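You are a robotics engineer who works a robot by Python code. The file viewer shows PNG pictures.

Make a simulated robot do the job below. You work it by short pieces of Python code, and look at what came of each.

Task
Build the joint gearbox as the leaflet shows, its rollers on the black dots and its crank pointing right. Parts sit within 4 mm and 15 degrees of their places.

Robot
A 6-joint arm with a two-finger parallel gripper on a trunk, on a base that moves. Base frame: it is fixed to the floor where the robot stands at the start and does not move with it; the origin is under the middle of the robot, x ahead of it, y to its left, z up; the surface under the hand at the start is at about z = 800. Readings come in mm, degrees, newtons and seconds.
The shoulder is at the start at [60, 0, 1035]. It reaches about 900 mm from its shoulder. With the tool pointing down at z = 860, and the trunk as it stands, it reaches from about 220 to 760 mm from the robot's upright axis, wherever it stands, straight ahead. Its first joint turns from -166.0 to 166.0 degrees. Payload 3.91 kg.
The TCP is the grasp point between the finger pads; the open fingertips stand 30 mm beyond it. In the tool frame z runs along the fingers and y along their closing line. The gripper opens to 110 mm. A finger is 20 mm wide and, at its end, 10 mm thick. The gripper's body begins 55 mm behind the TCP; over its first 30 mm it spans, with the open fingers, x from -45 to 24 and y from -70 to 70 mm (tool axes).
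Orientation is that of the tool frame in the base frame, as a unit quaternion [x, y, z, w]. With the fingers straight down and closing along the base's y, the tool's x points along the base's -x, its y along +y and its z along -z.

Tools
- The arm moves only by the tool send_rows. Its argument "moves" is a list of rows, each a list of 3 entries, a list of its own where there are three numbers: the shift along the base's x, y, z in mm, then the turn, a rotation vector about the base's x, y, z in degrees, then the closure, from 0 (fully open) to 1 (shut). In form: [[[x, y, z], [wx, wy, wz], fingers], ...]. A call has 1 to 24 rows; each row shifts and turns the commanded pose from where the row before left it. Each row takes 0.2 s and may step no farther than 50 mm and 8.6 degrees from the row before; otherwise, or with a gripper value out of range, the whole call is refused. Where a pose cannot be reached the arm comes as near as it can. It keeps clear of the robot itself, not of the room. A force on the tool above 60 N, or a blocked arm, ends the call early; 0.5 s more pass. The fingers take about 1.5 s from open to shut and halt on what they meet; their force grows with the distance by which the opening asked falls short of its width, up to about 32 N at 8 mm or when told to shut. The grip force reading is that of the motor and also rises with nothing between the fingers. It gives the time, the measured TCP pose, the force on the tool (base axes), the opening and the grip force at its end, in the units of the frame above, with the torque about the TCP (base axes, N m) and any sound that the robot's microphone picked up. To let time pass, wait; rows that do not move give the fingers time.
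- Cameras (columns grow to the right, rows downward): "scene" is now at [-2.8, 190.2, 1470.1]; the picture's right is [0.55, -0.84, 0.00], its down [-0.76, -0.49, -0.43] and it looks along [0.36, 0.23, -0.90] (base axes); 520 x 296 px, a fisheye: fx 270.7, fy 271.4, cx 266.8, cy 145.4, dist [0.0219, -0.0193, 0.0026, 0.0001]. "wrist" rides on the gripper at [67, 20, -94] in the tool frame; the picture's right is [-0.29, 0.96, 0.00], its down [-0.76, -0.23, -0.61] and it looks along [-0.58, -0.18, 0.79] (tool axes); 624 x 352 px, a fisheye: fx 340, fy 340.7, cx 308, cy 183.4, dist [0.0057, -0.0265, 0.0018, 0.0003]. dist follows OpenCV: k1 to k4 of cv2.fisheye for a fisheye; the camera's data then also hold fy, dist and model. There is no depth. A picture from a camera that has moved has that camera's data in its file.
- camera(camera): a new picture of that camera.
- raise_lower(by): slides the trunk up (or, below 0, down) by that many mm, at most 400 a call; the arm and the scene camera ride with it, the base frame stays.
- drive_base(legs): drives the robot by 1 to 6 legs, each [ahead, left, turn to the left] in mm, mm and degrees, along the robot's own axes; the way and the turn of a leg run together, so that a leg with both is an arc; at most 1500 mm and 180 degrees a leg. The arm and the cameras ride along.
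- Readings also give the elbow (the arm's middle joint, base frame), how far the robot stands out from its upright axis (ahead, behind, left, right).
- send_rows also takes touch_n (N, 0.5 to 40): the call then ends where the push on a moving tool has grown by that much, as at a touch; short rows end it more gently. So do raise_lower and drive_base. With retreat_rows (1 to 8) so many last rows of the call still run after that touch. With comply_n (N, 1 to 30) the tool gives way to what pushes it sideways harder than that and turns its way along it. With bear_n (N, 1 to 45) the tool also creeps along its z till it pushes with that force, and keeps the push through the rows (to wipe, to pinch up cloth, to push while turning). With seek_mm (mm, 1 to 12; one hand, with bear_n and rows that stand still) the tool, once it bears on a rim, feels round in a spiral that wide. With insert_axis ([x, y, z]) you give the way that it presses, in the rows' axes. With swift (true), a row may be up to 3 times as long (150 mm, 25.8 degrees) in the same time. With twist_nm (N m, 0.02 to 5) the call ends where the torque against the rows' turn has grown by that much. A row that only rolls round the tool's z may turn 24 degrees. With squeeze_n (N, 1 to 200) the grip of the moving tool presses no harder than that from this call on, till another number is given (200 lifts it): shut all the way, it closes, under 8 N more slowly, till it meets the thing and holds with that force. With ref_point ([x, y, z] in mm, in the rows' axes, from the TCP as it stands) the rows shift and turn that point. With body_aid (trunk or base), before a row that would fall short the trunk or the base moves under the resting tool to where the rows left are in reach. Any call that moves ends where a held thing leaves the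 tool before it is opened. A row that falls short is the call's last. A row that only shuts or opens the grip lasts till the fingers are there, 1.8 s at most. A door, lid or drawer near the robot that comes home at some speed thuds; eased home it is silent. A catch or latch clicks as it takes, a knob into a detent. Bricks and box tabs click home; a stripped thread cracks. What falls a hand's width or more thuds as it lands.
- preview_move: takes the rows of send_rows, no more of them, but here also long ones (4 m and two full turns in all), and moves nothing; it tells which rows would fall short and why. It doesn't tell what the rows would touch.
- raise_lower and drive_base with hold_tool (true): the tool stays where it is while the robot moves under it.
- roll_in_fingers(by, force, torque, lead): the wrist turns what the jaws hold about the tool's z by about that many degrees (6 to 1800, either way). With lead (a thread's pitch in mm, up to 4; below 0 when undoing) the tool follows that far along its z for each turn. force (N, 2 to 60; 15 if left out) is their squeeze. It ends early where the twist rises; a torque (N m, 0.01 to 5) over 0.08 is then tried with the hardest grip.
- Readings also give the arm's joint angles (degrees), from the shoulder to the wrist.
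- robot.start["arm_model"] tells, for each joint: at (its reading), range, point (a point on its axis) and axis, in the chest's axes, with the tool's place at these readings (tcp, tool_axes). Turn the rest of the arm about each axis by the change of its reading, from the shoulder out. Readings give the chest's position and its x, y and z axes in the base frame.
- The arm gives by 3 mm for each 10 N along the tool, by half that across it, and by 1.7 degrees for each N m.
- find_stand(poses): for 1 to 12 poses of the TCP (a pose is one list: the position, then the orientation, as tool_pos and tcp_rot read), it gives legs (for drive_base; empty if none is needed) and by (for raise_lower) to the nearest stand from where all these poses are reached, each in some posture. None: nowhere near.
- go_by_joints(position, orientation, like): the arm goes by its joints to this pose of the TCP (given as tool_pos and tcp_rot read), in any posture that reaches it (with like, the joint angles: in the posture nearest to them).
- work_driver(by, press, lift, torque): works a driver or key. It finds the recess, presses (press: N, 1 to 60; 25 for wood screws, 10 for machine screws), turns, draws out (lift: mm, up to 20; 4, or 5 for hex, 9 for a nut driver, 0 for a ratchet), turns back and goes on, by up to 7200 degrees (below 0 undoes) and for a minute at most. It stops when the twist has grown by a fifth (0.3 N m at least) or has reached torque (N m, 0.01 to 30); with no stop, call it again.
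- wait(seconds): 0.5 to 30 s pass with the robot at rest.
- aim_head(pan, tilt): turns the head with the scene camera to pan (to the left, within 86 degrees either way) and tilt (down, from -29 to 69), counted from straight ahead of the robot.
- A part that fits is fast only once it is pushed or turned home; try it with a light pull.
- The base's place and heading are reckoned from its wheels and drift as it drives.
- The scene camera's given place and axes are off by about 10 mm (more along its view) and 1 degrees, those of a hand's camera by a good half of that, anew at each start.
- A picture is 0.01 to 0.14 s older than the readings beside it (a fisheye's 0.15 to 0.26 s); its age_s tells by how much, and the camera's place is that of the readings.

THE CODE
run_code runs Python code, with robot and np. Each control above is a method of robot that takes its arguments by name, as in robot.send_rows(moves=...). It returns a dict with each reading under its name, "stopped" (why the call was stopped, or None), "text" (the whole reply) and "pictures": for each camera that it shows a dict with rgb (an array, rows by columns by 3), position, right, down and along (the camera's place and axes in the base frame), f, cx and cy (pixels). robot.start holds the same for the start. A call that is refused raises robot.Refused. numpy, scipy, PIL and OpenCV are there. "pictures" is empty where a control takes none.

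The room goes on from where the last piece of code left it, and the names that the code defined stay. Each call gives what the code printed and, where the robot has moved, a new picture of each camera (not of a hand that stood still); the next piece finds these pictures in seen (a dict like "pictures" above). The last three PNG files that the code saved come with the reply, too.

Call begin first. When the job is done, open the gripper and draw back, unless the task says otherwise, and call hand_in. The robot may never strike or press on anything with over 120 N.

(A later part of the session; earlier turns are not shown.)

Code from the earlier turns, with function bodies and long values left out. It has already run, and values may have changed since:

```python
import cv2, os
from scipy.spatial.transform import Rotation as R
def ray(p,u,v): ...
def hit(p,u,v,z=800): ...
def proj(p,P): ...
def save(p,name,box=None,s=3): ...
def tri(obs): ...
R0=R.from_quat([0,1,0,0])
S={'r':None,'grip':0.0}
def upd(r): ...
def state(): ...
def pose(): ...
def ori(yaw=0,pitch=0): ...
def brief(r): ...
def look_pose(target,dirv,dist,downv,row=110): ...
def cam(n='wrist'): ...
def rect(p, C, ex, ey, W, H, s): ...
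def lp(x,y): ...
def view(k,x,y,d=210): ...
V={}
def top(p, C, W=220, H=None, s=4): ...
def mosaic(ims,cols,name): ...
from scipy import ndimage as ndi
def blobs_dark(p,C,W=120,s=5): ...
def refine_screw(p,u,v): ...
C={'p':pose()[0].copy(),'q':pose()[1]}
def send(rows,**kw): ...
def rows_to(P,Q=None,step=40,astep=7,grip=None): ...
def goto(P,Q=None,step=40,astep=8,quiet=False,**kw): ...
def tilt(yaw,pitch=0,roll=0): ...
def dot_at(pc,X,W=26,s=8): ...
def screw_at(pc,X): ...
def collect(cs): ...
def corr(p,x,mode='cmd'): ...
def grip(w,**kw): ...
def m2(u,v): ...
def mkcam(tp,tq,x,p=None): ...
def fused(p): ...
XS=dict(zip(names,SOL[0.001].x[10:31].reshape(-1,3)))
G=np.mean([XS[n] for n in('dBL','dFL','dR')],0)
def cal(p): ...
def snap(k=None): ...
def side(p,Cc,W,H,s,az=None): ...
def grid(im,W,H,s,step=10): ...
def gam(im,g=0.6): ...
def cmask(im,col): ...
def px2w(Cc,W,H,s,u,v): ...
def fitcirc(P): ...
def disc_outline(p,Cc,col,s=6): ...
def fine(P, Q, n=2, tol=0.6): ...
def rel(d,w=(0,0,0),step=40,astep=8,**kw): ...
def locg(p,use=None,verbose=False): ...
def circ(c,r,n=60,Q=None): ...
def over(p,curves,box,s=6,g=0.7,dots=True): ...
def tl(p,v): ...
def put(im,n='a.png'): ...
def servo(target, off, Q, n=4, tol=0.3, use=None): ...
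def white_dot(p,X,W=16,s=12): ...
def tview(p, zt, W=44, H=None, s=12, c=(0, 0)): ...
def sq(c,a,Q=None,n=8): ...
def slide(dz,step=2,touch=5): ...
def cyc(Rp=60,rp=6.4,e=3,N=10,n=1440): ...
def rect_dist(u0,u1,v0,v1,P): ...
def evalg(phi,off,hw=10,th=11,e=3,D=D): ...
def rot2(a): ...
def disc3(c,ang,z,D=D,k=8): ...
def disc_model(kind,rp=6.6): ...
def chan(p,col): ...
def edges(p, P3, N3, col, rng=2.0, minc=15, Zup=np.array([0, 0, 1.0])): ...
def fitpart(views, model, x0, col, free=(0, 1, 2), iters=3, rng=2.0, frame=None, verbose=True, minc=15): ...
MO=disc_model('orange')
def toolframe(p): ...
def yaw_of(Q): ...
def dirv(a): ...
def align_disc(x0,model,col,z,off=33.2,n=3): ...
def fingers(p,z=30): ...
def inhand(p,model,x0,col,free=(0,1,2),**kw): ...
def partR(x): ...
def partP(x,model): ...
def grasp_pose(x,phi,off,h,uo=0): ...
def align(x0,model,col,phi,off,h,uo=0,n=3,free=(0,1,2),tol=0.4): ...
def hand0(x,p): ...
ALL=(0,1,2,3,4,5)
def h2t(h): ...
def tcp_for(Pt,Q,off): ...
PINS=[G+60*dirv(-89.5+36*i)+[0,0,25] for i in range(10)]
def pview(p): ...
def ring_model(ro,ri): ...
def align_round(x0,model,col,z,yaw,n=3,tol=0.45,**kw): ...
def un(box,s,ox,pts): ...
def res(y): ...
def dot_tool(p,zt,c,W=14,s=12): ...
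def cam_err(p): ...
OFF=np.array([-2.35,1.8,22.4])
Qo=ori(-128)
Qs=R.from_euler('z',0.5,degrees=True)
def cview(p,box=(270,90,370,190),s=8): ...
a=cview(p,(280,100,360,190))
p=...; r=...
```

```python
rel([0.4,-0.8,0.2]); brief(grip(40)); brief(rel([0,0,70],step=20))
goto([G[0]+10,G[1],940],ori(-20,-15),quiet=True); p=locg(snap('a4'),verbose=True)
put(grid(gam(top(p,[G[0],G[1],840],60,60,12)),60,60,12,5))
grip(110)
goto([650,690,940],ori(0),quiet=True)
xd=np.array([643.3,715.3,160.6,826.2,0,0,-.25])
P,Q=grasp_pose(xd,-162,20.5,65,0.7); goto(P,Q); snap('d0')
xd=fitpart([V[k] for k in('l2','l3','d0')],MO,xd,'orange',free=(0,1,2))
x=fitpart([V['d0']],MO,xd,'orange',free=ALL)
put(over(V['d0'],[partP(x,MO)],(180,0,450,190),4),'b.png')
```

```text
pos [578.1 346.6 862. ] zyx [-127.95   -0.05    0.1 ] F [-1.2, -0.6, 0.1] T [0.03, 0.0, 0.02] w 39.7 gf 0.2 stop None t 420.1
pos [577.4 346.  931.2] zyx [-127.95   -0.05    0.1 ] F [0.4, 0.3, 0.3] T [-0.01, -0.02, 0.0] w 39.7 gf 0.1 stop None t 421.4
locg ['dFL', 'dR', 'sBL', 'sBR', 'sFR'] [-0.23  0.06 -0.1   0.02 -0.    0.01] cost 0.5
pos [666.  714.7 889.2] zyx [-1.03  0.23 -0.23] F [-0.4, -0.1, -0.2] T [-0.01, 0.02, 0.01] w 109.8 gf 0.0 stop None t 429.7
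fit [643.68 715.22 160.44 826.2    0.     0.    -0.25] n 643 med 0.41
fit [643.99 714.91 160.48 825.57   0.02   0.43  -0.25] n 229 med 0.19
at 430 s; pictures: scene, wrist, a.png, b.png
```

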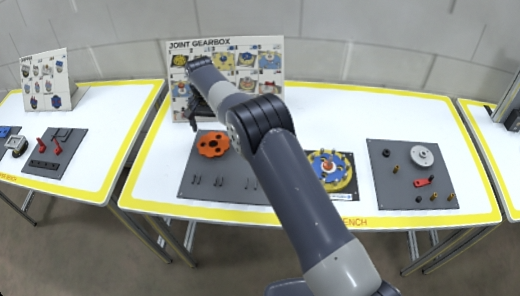

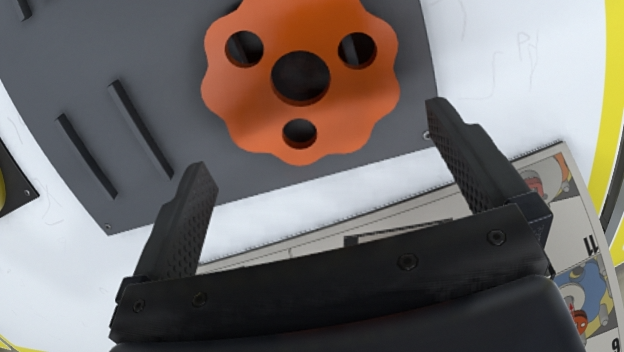

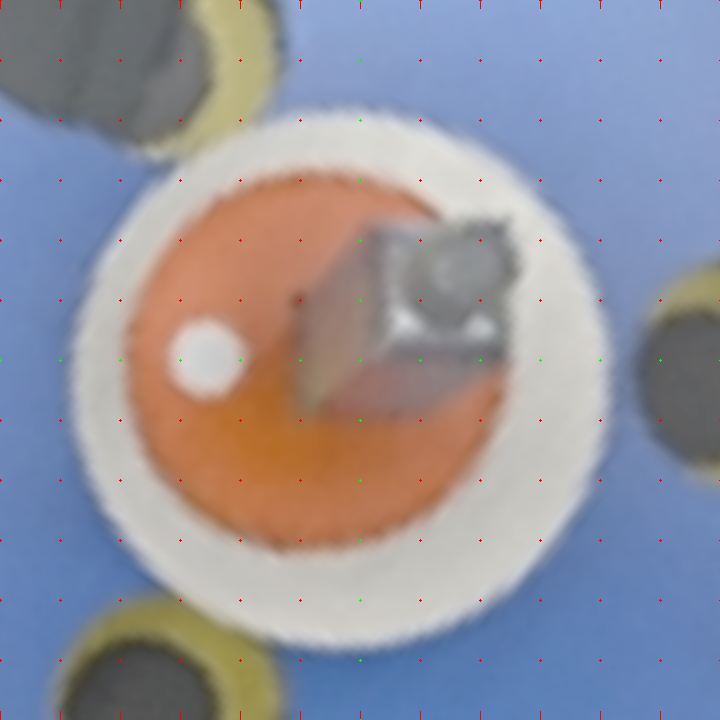

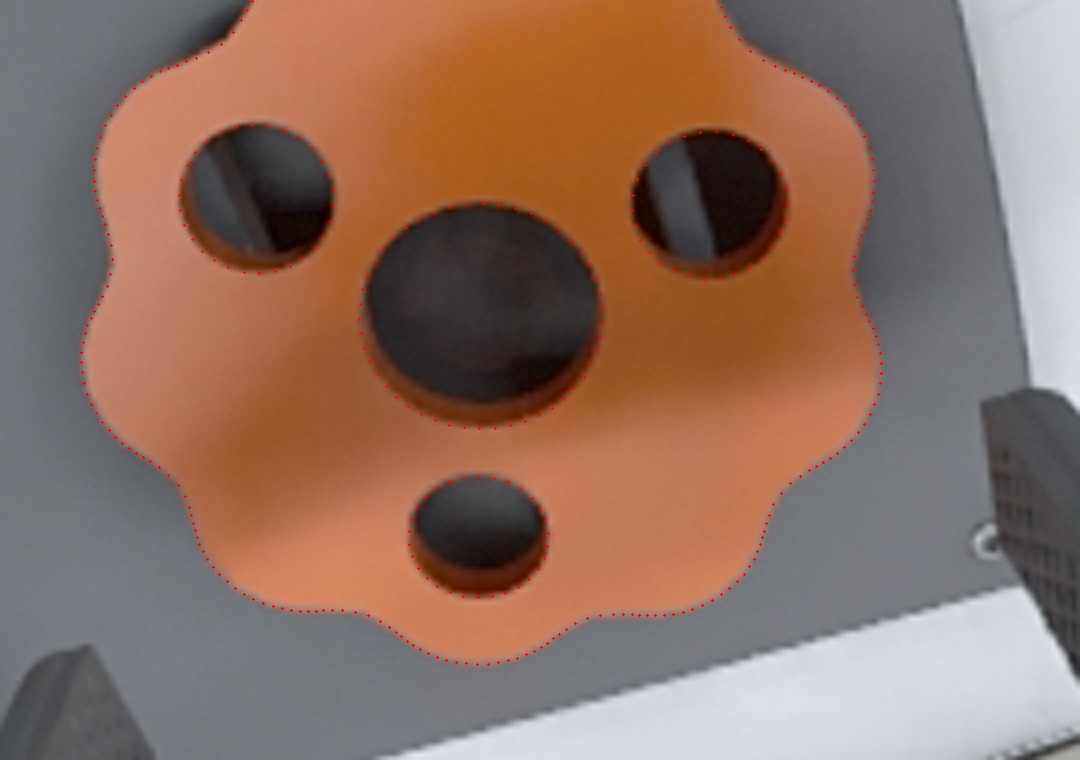

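```python
xd[3]=826.1
P,Q=grasp_pose(xd,-162,20.5,36,0.7); goto(P,Q,step=10,quiet=True)
p,x=align(xd,MO,'orange',-162,20.5,35,0.7,n=2)
r=rel([0,0,-11],step=2.5,touch_n=3); brief(r); assert not r['stopped']
p,x=align(xd,MO,'orange',-162,20.5,23.3,0.7,n=3); print(S['r']['mean force'])
ho=hand0(x,p); print(ho.round(2))
assert abs(ho[0]+20.5)<1 and abs(ho[1]+.7)<1
for w_ in(104.5,100.5,96.5,93):
    grip(w_); p=snap(); print(p['w'],S['r']['finger_force'],S['r']['mean force']); ho=inhand(p,MO,ho,'orange',free=ALL,rng=3)
    if p['w']<99.5: break
```

```text
[643.88 715.34 160.52] [-0.91  1.11  1.18] [ 0.16 -0.19  0.1 ]
[643.42 715.69 160.54] [-0.69 -0.72  0.25] [ 0.18 -0.24  0.1 ]
[643.12 715.57 160.51] [-0.05 -0.65  0.1 ] [-0.36  0.2   0.08]
pos [663.5 716.5 850.8] zyx [-1.49 -0.22  0.35] F [-0.1, 0.0, 0.7] T [-0.04, 0.01, 0.01] w 109.8 gf 0.0 stop None t 435.4
[644.09 715.46 160.57] [ 0.1  -0.57 -1.02] [-0.32  0.22  0.11]
[643.4  715.51 160.52] [ 0.21 -0.16 -0.77] [ 0.06  0.1  -0.17]
[642.69 715.39 160.46] [-1.23  0.17  1.1 ] [ 0.02  0.08 -0.24]
[643.31 715.53 160.44] [-0.12 -0.5  -0.7 ] [ 0.02  0.09 -0.26]
[-0.12, -0.32, -0.18]
[-20.64  -1.1  161.74 -23.97   0.02   0.09  -0.25]
105.1 0.0 [-0.2, 0.15, -0.23]
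fit [-20.48  -1.14 162.24 -23.81   0.25   0.4   -0.25] n 240 med 0.24
101.7 1.4 [0.46, -0.17, 0.03]
fit [-20.6   -0.73 162.59 -23.78  -0.11  -0.56  -0.25] n 240 med 0.22
100.8 17.6 [-0.37, 0.18, -0.43]
fit [-20.58  -0.84 162.51 -24.01  -0.05  -0.91  -0.25] n 241 med 0.21
100.7 25.6 [0.2, 0.22, 0.12]
fit [-20.58  -0.83 162.54 -24.    -0.08  -0.87  -0.25] n 241 med 0.22
at 444 s; pictures: scene, wrist
```

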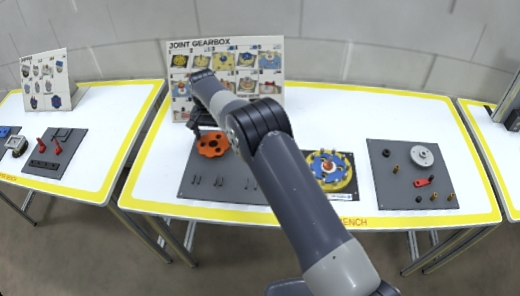

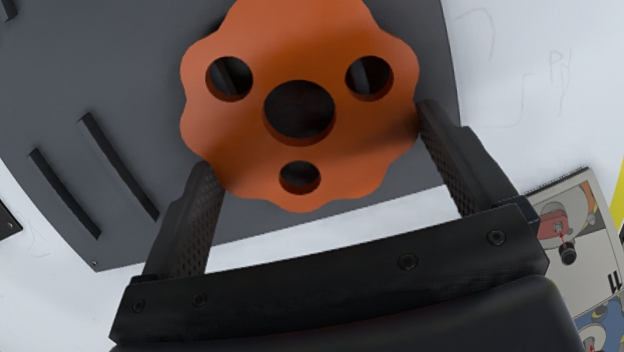

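```python
brief(rel([0,0,6],step=1.5)); p=snap(); ho=inhand(p,MO,ho,'orange',free=ALL,rng=3); print(S['r']['mean force'])
rel([0,0,30],step=6)
goto([630,680,940],ori(-10),step=12,astep=4,quiet=True)
OT=G+3.1*dirv(90.5); Qo=ori(90.5-ho[2]); OFF=h2t(ho)
goto(tcp_for([OT[0],OT[1],915],Qo,OFF),Qo,step=18,astep=5)
p=locg(snap(),verbose=True); ho=inhand(p,MO,ho,'orange',free=ALL,rng=3); OFF=h2t(ho); print(tl(p,OFF))
def pview(p,box=(130,0,490,250),s=3): put(over(p,[np.vstack([circ(c,4,16) for c in PINS]),circ([G[0],G[1],886],3,16),circ([OT[0],OT[1],840],15,40)],box,s))
pview(p)
```

```text
pos [662.1 715.4 856.9] zyx [-1.72  0.12  0.11] F [-0.7, -0.1, -1.6] T [-0.02, 0.02, -0.01] w 100.7 gf 25.1 stop None t 445.4
fit [-20.6   -0.83 162.55 -23.96  -0.1   -0.86  -0.25] n 241 med 0.23
[0.22, 0.13, -1.76]
pos [584.1 325.5 936.9] zyx [-72.02   0.16   0.03] F [1.0, 0.7, -1.5] T [-0.03, 0.0, 0.01] w 100.7 gf 25.2 stop None t 454.3
no features
fit [-20.61  -0.82 162.61 -24.37  -0.22  -1.28  -0.25] n 241 med 0.23
[576.69181157 345.29833038 912.68056136]
at 455 s; pictures: scene, wrist, a.png
```

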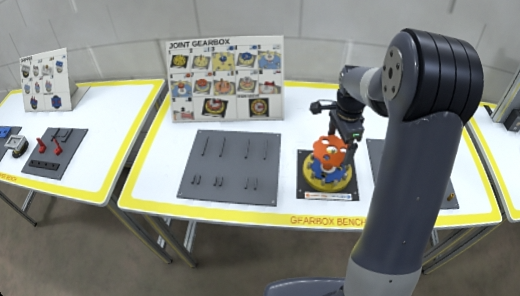

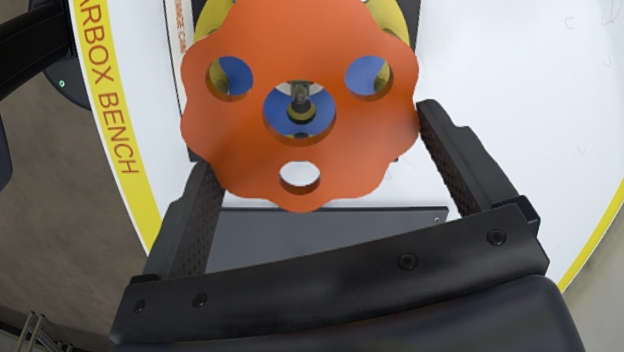

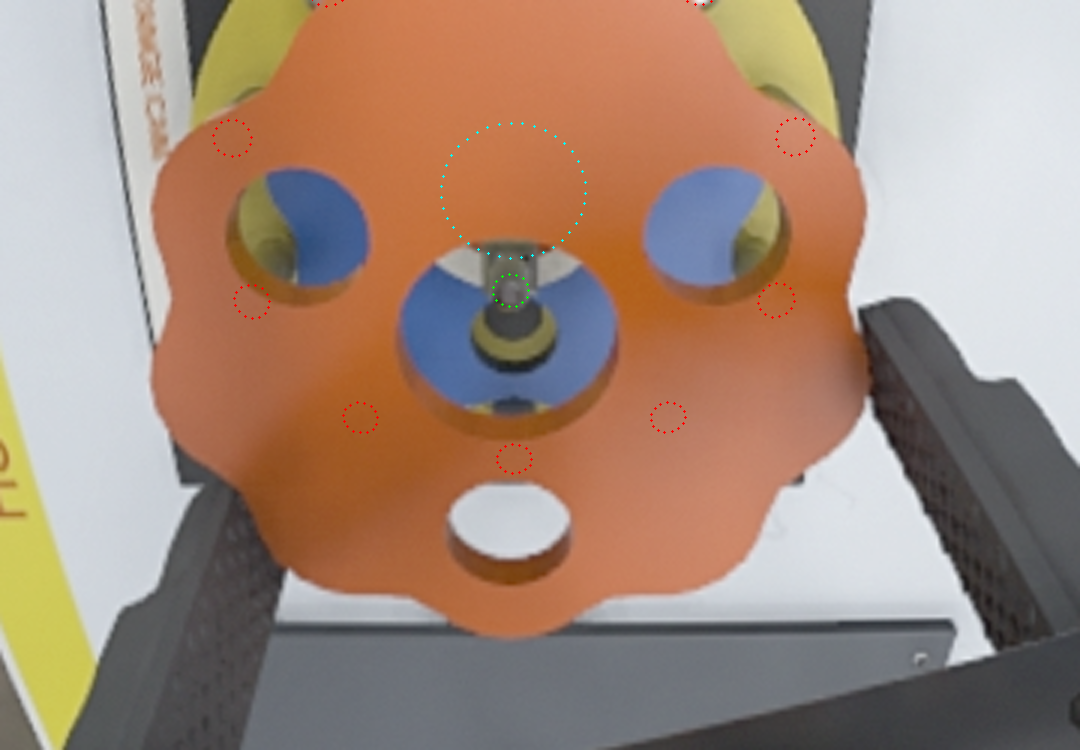

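```python
Qo=R.from_euler('z',90.5-ho[2],degrees=True)*R.from_euler('y',0.8,degrees=True)*R0
p=servo([OT[0],OT[1],910],OFF,Qo,n=1,tol=0.8)
brief(rel([0,0,-51],step=5,touch_n=3))
p=locg(snap(),verbose=True); ho=inhand(p,MO,ho,'orange',free=ALL,rng=3); OFF=h2t(ho)
p=servo([OT[0],OT[1],857],OFF,Qo,n=3)
pview(p,(140,0,470,250),4)
```

```text
no features
 servo [ 0.17  0.29 -2.68] [ 0.56  0.22 -0.06]
no features
 servo [-1.19 -0.9   0.56] [ 0.61  0.22 -0.08]
pos [585.5 326.3 882.9] zyx [-72.02   0.6   -0.15] F [-0.2, -1.5, -2.3] T [0.02, -0.05, -0.03] w 100.7 gf 25.1 stop None t 459.0
locg ['sBR'] [ 0.11  0.1  -0.03  0.01 -0.    0.01] cost 0.0
fit [-20.57  -0.85 162.61 -24.14  -0.1   -1.09  -0.25] n 232 med 0.25
 servo [-2.17  0.21 -1.72] [ 0.19  0.07 -0.14]
 servo [ 0.05 -0.33 -0.17] [ 0.19  0.06 -0.06]
 servo [-0.05 -0.3  -0.23] [ 0.19  0.06 -0.07]
 servo [-0.05 -0.31 -0.22] [ 0.19  0.06 -0.07]
at 463 s; pictures: scene, wrist, a.png
```

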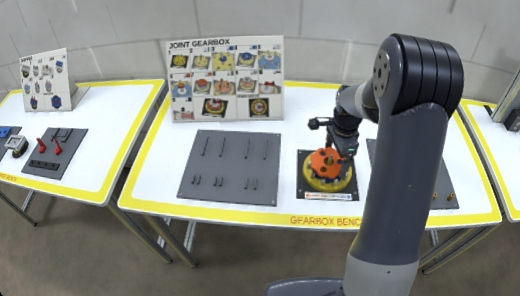

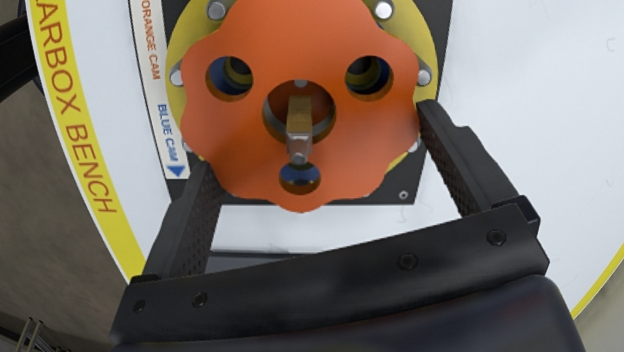

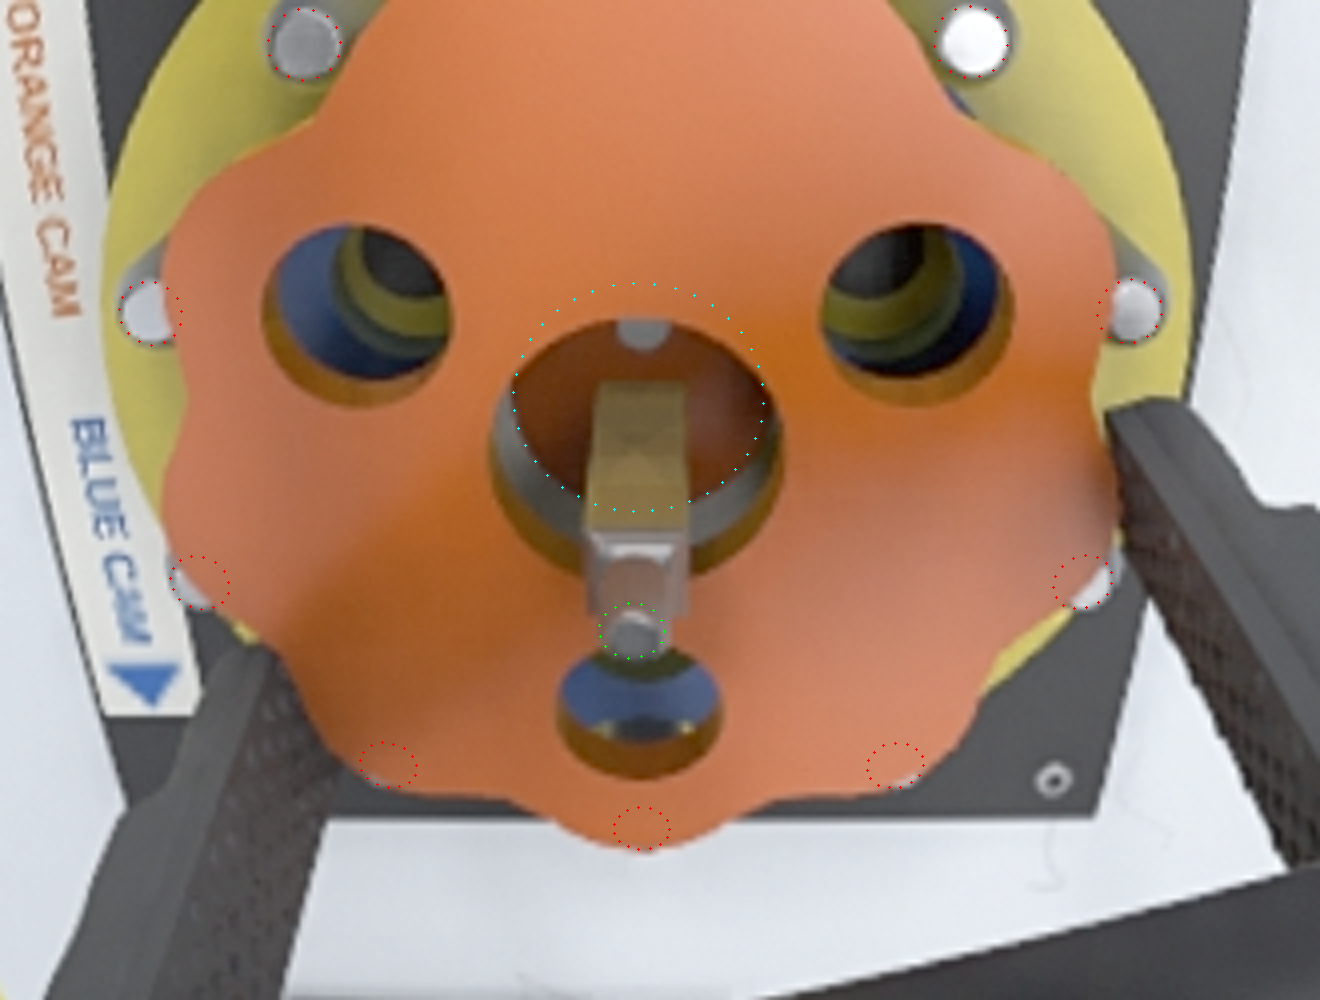

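```python
p,r=slide(-7,1,2.5); ho=inhand(p,MO,ho,'orange',free=ALL)
e=OT-tl(p,OFF); print(e[:2])
if not r['stopped']:
    if np.linalg.norm(e[:2])>0.35: rel([e[0]*.7,e[1]*.7,-0.5])
    p,r=slide(-6,0.8,2.5); ho=inhand(p,MO,ho,'orange',free=ALL)
pview(p)
```

```text
ok [575.97 345.63 851.01] F [0.93, -1.18, -0.4] T [0.02, -0.01, -0.06]
fit [-20.61  -0.84 162.51 -23.89  -0.04  -0.68  -0.25] n 215 med 0.24
[ 0.94721648 -0.04091955]
stop [576.8  345.54 846.29] F [0.91, -1.04, -0.51] T [-0.02, -0.02, -0.03]
fit [-20.6   -0.82 162.54 -23.77  -0.11  -0.47  -0.25] n 209 med 0.23
at 468 s; pictures: scene, wrist, a.png
```

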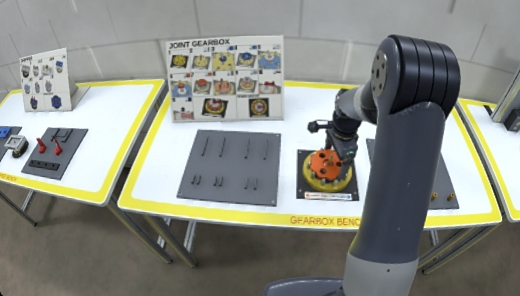

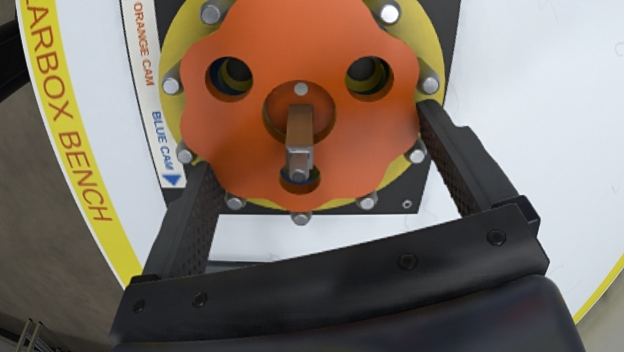

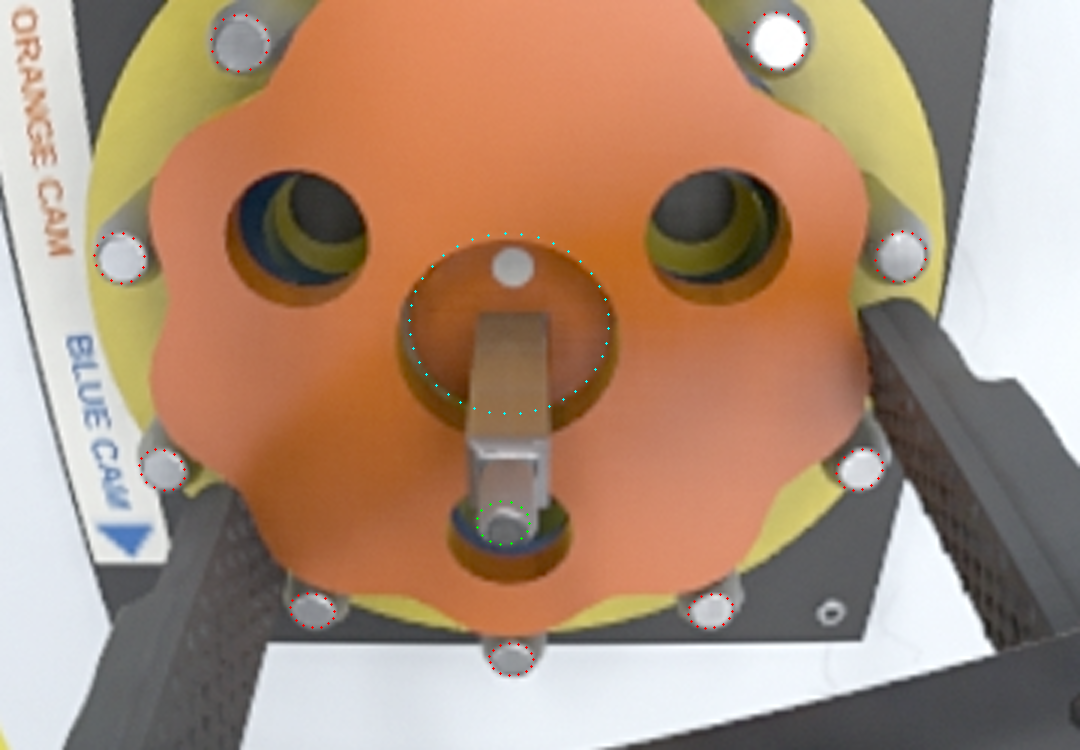

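```python
rel([0.45,-0.35,0.3]); p=locg(snap()); print(tl(p,OFF),S['r']['mean force'])
p,r=slide(-9,0.6,3.5); ho=inhand(p,MO,ho,'orange',free=ALL)
pview(p)
```

```text
[577.09856425 345.90113568 846.45452281] [-0.43, -0.49, -1.26]
stop [577.13 345.69 839.78] F [-0.33, 0.21, -1.33] T [-0.02, 0.01, 0.03]
fit [-20.6   -0.77 162.61 -23.82  -0.19  -0.31  -0.25] n 211 med 0.23
at 472 s; pictures: scene, wrist, a.png
```

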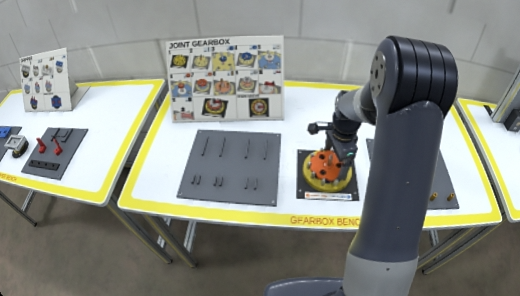

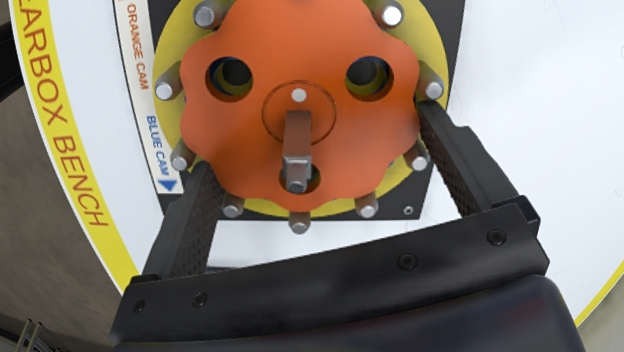

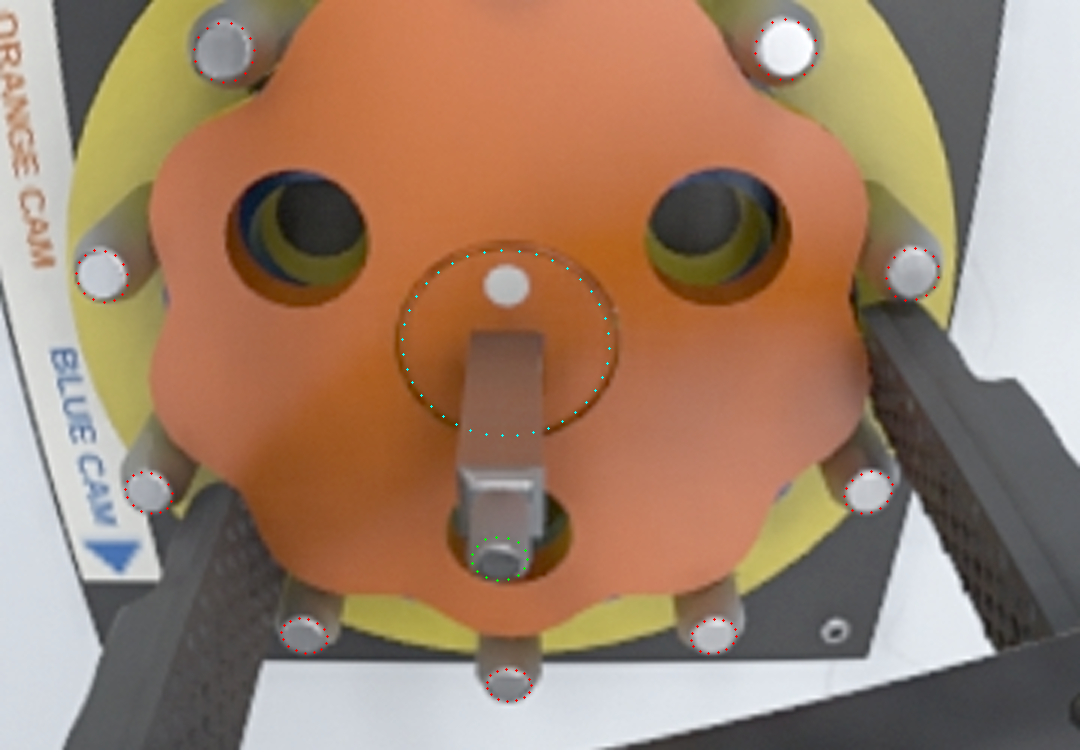

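```python
brief(grip(106))
r=rel([0,0,18],step=2,touch_n=4); brief(r); assert not r['stopped']
rel([0,0,55],step=20)
goto([G[0]+10,G[1],940],ori(0,-18),quiet=True); p=locg(snap('a5'),verbose=True); V['a5']=p
xod=fitpart([p],MO,[OT[0],OT[1],90.5,840,0,0,-.25],'orange')
put(grid(gam(top(p,[G[0],G[1],840],150,150,6)),150,150,6))
goto([610,200,930],ori(0),quiet=True); grip(50)
goto([621.7,154,890],ori(0),quiet=True); snap('q0')
goto([560,60,900],ori(0),quiet=True); snap('q1')
goto([500,-40,890],ori(0),quiet=True); snap('q2')
goto([510,-40,900],ori(-90),quiet=True); snap('q3')
mosaic([gam(V[k]['rgb'],.8) for k in('q0','q1','q2','q3')],2,'b.png')
```

```text
pos [583.  326.9 864. ] zyx [-72.02   0.57   0.01] F [0.1, -1.0, -0.1] T [0.0, 0.01, -0.01] w 105.5 gf 0.0 stop None t 472.9
pos [584.1 325.7 882.8] zyx [-72.02   0.57   0.01] F [-0.5, -0.5, 0.3] T [0.03, 0.0, 0.02] w 105.5 gf 0.0 stop None t 475.2
locg ['sBR', 'sFR'] [-0.04 -0.08  0.09 -0.01  0.01  0.02] cost 0.2
fit [577.22 345.03  90.48 840.     0.     0.    -0.25] n 271 med 0.26
at 490 s; pictures: scene, wrist, a.png, b.png
```

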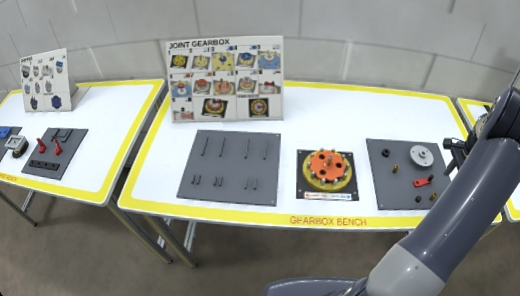

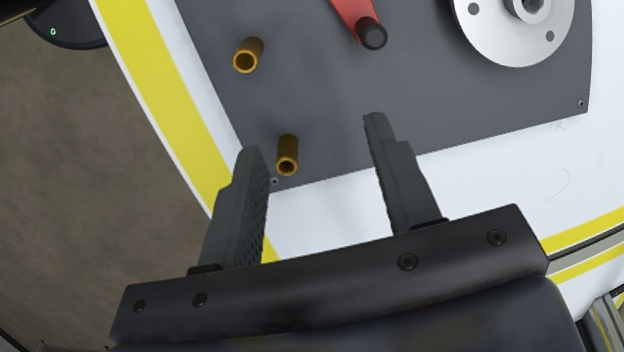

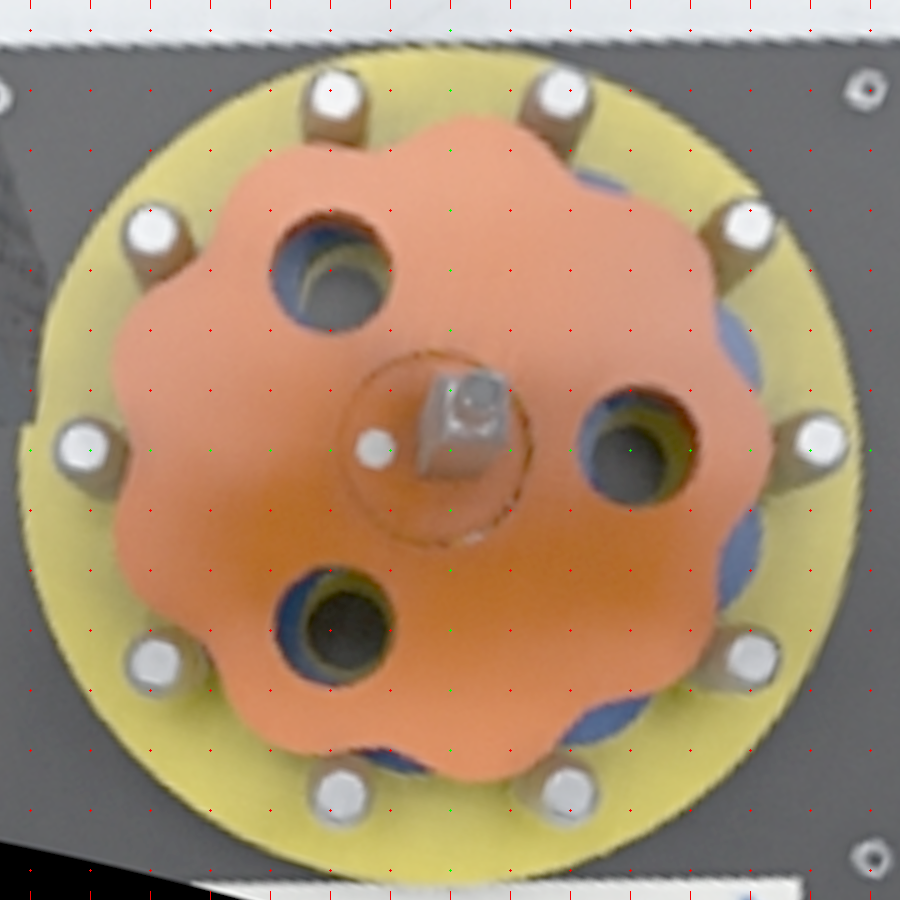

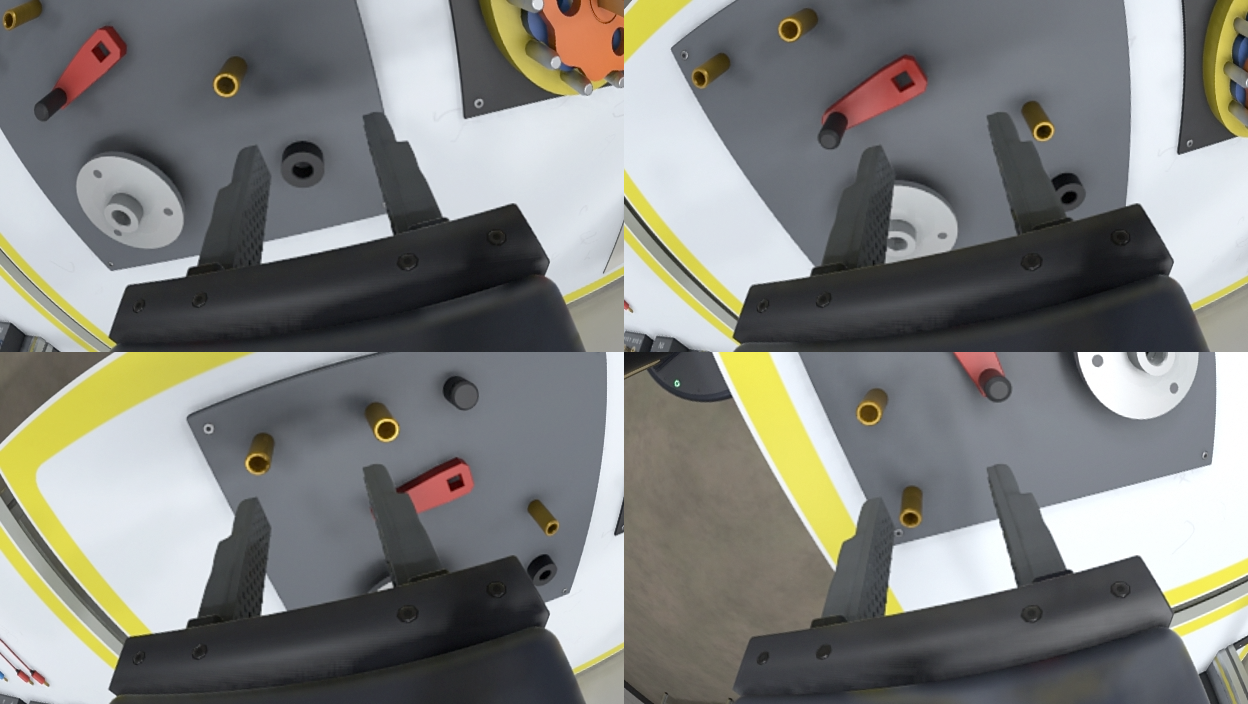

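```python
for k,u,v in(('r0',437,63),('r1',349,115.7),('s3',371,99),('s4',323,28),('s5',226,5),('s7',146,89),('q0',227,84),('q1',1043.5-624,130.5)):
    print(k,V[k]['T'].round(1),hit(V[k],u,v,835).round(1))
print('holder',hit(V['q0'],303,170,820))
print(tri([(V['q0'],227,84),(V['q1'],1043.5-624,130.5)]))
print(tri([(V['q2'],386.5,429-352),(V['q3'],869.5-624,412-352),(V['q1'],790-624,29)]))
print(tri([(V['q2'],258,462-352),(V['q3'],910.5-624,518-352),(V['q1'],700.5-624,77)]))
mosaic([gam(V[k]['rgb'],.8) for k in('s4','s5','s6','s7')],2,'b.png')
```

```text
r0 [600.3  53.5 980.1] [621.7 154.  835. ]
r1 [598.8 134.4 929.7] [621.7 154.  835. ]
s3 [658.6 135.8 939.4] [621.  155.4 835. ]
s4 [659.  134.2 929.7] [620.5 154.  835. ]
s5 [658.7 135.1 881. ] [584.6 116.4 835. ]
s7 [620.2 238.7 960.7] [586.3 114.3 835. ]
q0 [620.7 151.  888.7] [585.3 115.7 835. ]
q1 [559.   57.5 897.7] [586.3 116.  835. ]
holder [659.37473169 133.31564239 820.        ]
(array([585.27060467, 115.92939998, 836.14006561]), [[-0.1, 0.6], [0.1, -0.5]])
(array([484.69365055,   1.21801082, 837.33221831]), [[-0.7, 0.4], [-0.9, -0.4], [0.2, 0.3]])
(array([483.4878923 , -68.18406969, 837.0992702 ]), [[-0.6, 0.5], [-0.5, -1.0], [-0.3, 0.3]])
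at 490 s; pictures: b.png
```

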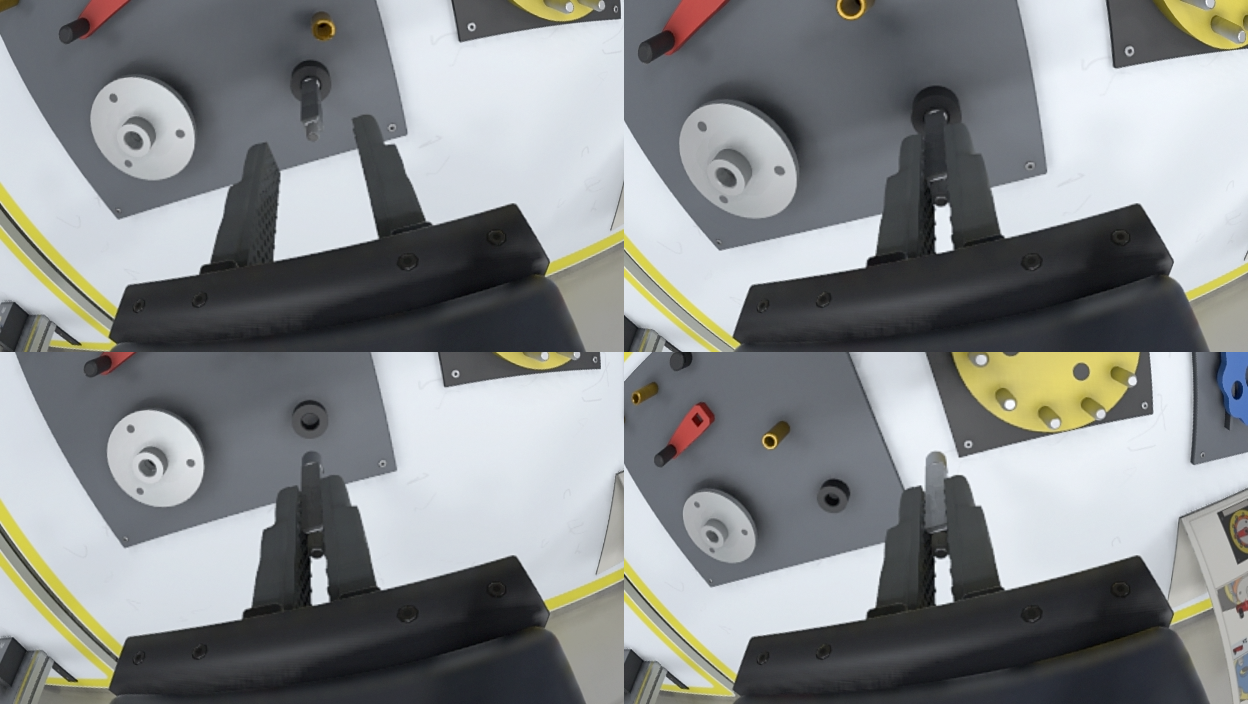

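```python
goto([500,-50,900],ori(-40),quiet=True); grip(34)
goto([483.5,-68.2,875],ori(0),quiet=True); snap('q4')
goto([470,-68.2,875],ori(0,30),quiet=True); snap('q5')
RP=np.array([483.5,-68.2,836.5])
mosaic([grid(gam(side(V[k],[RP[0],RP[1],825],30,50,16)),30,50,16,5) for k in('q4','q5')]+[grid(gam(top(V['q4'],RP,30,50,16)),30,50,16,5)],3,'a.png')
```

```text
at 498 s; pictures: scene, wrist, a.png
```

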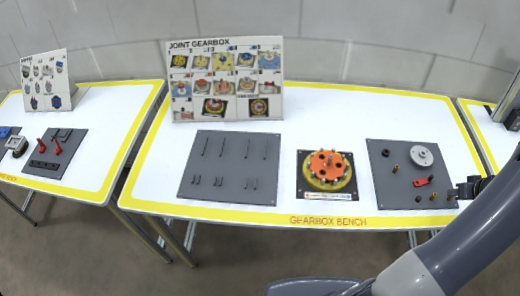

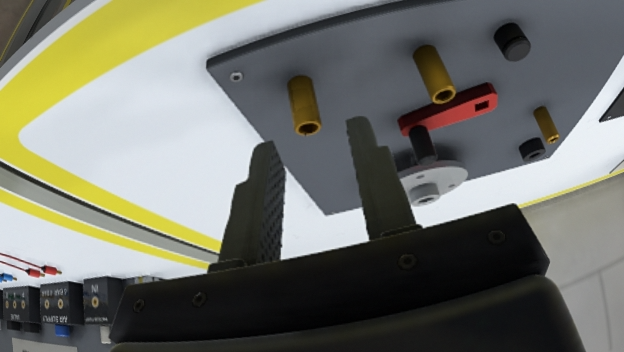

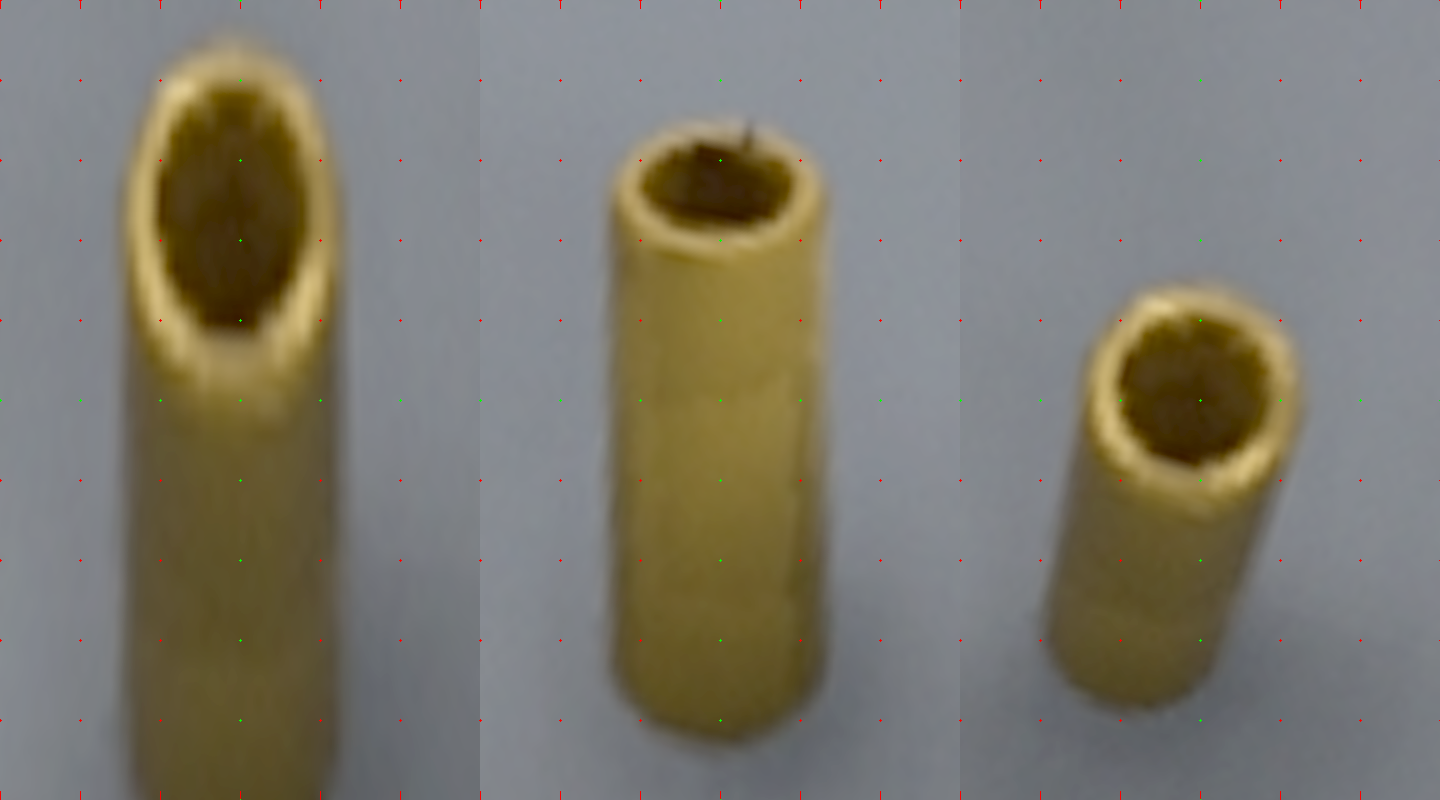

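```python
def bore(p,X,W=22,s=12,rin=4.7):
    im=top(p,X,W,W,s).astype(np.float32); v=ndi.gaussian_filter(im[...,0]+im[...,1],1.5)
    yy,xx=np.mgrid[-90:91,-90:91]; rr=np.hypot(yy,xx)/s
    a=((rr>rin+.3)&(rr<rin+1.5)).astype(np.float32); b=((rr>rin-1.8)&(rr<rin-.3)).astype(np.float32); K=a/a.sum()-b/b.sum()
    c=cv2.filter2D(v,-1,K,borderType=cv2.BORDER_REPLICATE); m=70; c=c[m:-m,m:-m]; i,j=np.unravel_index(c.argmax(),c.shape)
    return np.r_[px2w(X,W,W,s,j+m,i+m),X[2]],c.max()
def pick_roller(X,yaw=0):
    X=np.array(X,float)
    goto([X[0],X[1],880],ori(yaw),quiet=True); grip(30)
    p=snap(); X,q=bore(p,X); print(X.round(2),q); assert q>40
    goto([X[0],X[1],871],ori(yaw),quiet=True)
    p=snap(); X,q=bore(p,X); e=X-p['T']; print(X.round(2),e.round(2),q); assert q>40 and np.linalg.norm(e[:2])<4
    rel([e[0],e[1],0]); r=rel([0,0,860-p['T'][2]],step=3,touch_n=3); assert not r['stopped']
    for i in range(4):
        p=snap(); X,q=bore(p,X); e=X+[0,0,21.2]-p['T']; ew=(ori(yaw)*p['Q'].inv()).as_rotvec(degrees=True); print(X.round(2),e.round(2),ew.round(2),q)
        if (np.linalg.norm(e[:2])<0.55 and abs(e[2])<0.7 and np.linalg.norm(ew[:2])<0.4) or i==3: break
        send([[(e*0.85).tolist(),(ew*0.6).tolist(),S['grip']]])
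    for w_ in(17,12.5,7.5):
        grip(w_)
    p=snap(); print(p['w'],S['r']['finger_force'],S['r']['mean force'])
    zt=p['T'][2]-838
    rel([0,0,10],step=3); rel([0,0,30],step=15)
    p=snap(); X,q=bore(p,tl(p,[0,0,zt])); off=p['Q'].inv().apply(X-p['T']); print('in hand',off.round(2),q)
    return p,off
def rview(p,off,extra=[],box=(270,80,360,190),s=8): return over(p,[circ(tl(p,off),4.7,24,p['Q']),circ(tl(p,off+[0,0,30]),6.8,30,p['Q'])]+extra,box,s)
p,off=pick_roller([483.5,-68.2,838])
put(rview(p,off))
```

```text
[483.96 -68.49 838.  ] 206.11649
[483.   -68.37 838.  ] [  0.21  -0.44 -32.35] 216.78192
[482.79 -67.49 838.  ] [ 0.38 -0.13  0.13] [-0.05  0.06 -0.1 ] 162.76573
12.7 20.8 [-0.31, -0.01, 0.05]
in hand [-0.87 -0.04 21.81] 96.70844
at 508 s; pictures: scene, wrist, a.png
```

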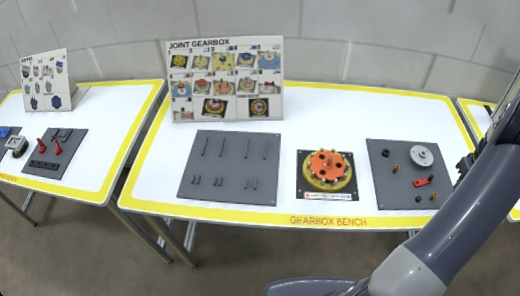

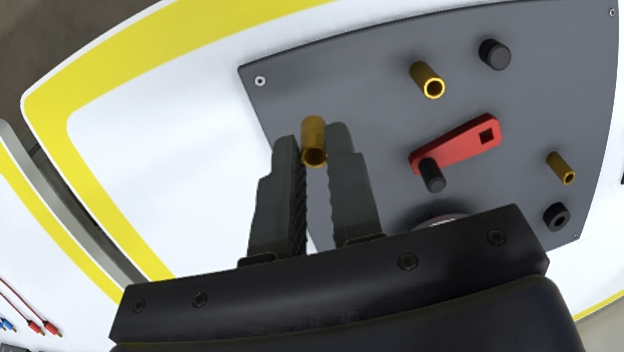

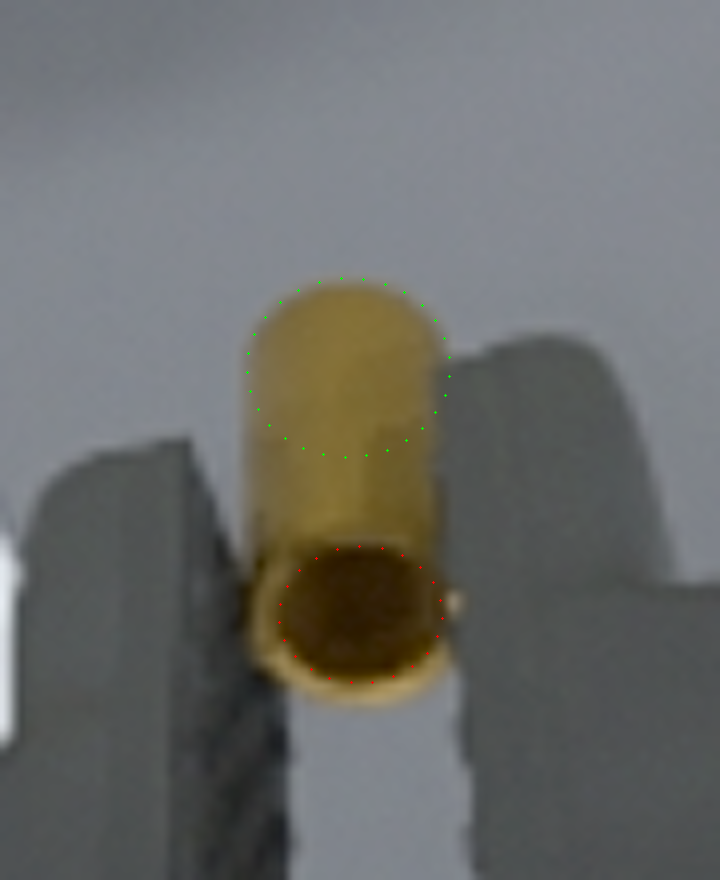

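```python
RT={'dR':(XS['dR'],90.5),'dFL':(XS['dFL'],-29.5),'dBL':(XS['dBL'],30.5)}
def above_dot(n,off):
    global OFF
    X,yaw=RT[n]; X=X+[0.15,0.05,0]; OFF=off+[-0.1,0,30]; Q=ori(yaw)
    goto([C['p'][0],C['p'][1],945],quiet=True)
    goto(tcp_for([X[0],X[1],895],Q,OFF),Q,quiet=True)
    r=goto(tcp_for([X[0],X[1],847],Q,OFF),Q,step=10,quiet=True)
    p=servo([X[0],X[1],844],OFF,Q,n=3,tol=0.35); locg(snap(),verbose=True)
    return p,X,Q
def holes(X): return [circ([X[0],X[1]+2.45,840],10.2,40),circ([X[0],X[1]-2.35,828],10.2,40)]
p,X,Q=above_dot('dFL',off)
put(rview(p,off,holes(X)))
```

```text
servo [ 1.18 -0.97 -1.77] [ 0.1  -0.23 -0.11]
 servo [-0.21 -0.02  0.15] [ 0.08  0.3  -0.15]
locg ['sBL', 'sFR'] [-0.21  0.11 -0.15 -0.    0.02  0.01] cost 0.2
at 515 s; pictures: scene, wrist, a.png
```

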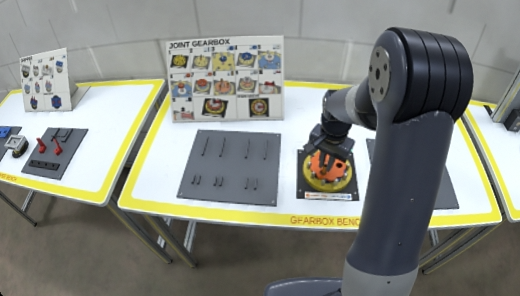

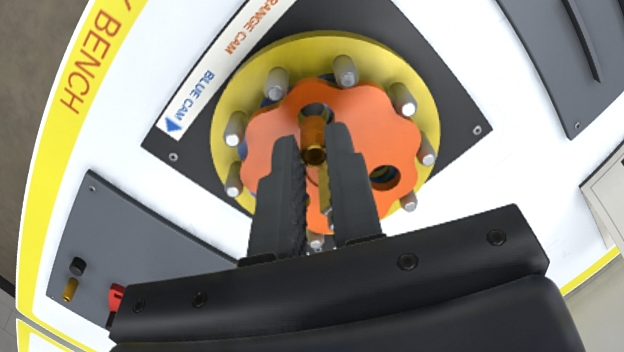

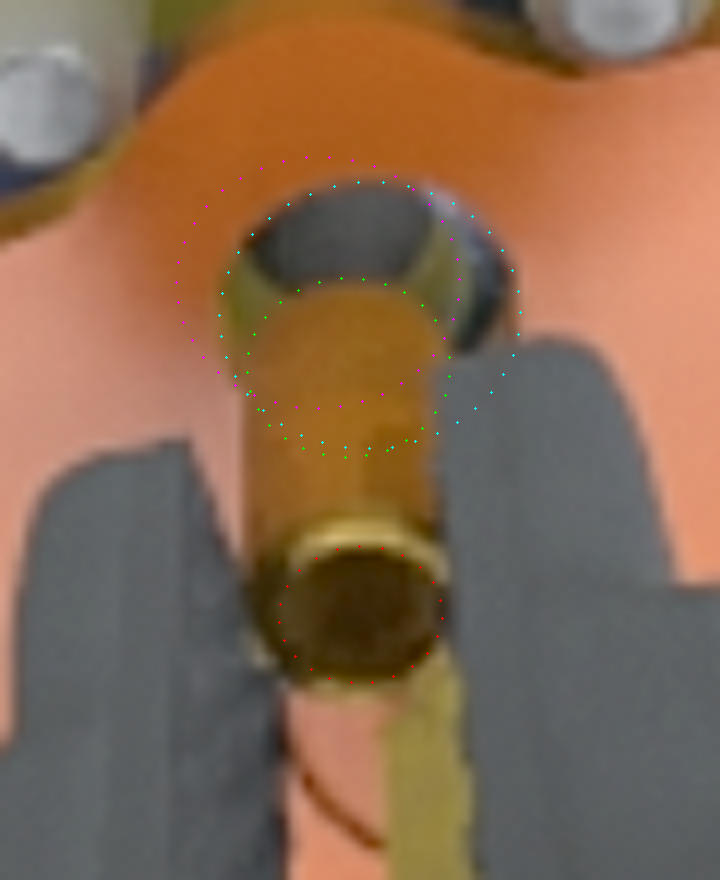

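```python
def insert_roller(X,Q):
    p,r=slide(-12,1.5,2.5)
    if r['stopped']: return p,False
    e=X-tl(p,OFF)
    if np.linalg.norm(e[:2])>0.3: rel([e[0]*.8,e[1]*.8,-0.5])
    p,r=slide(822.5-tl(p,OFF)[2]+0.5,1.2,2.5)
    if r['stopped']: return p,False
    for i in range(2):
        e=X-tl(p,OFF)
        if np.linalg.norm(e[:2])>0.3: rel([e[0]*.8,e[1]*.8,-0.3]); p=locg(snap()); print('   ',tl(p,OFF).round(2),S['r']['mean force'])
    p,r=slide(-5.5,0.6,3)
    return p,bool(r['stopped']) and tl(p,OFF)[2]<821.3
p,ok=insert_roller(X,Q); print(ok,X)
put(rview(p,off,holes(X)))
```

```text
ok [547.07 359.31 832.09] F [-0.18, 0.08, -0.21] T [0.01, 0.02, 0.04]
ok [548.38 358.78 822.37] F [0.04, -0.07, -0.16] T [-0.04, 0.0, 0.01]
    [547.76 359.59 822.43] [-0.09, 0.06, -0.19]
    [547.48 358.91 821.74] [-0.2, -0.19, -0.32]
stop [547.39 359.01 819.23] F [-0.17, -0.17, 0.9] T [0.01, 0.02, 0.01]
True [547.45129423 359.32513431 820.09790465]
at 525 s; pictures: scene, wrist, a.png
```

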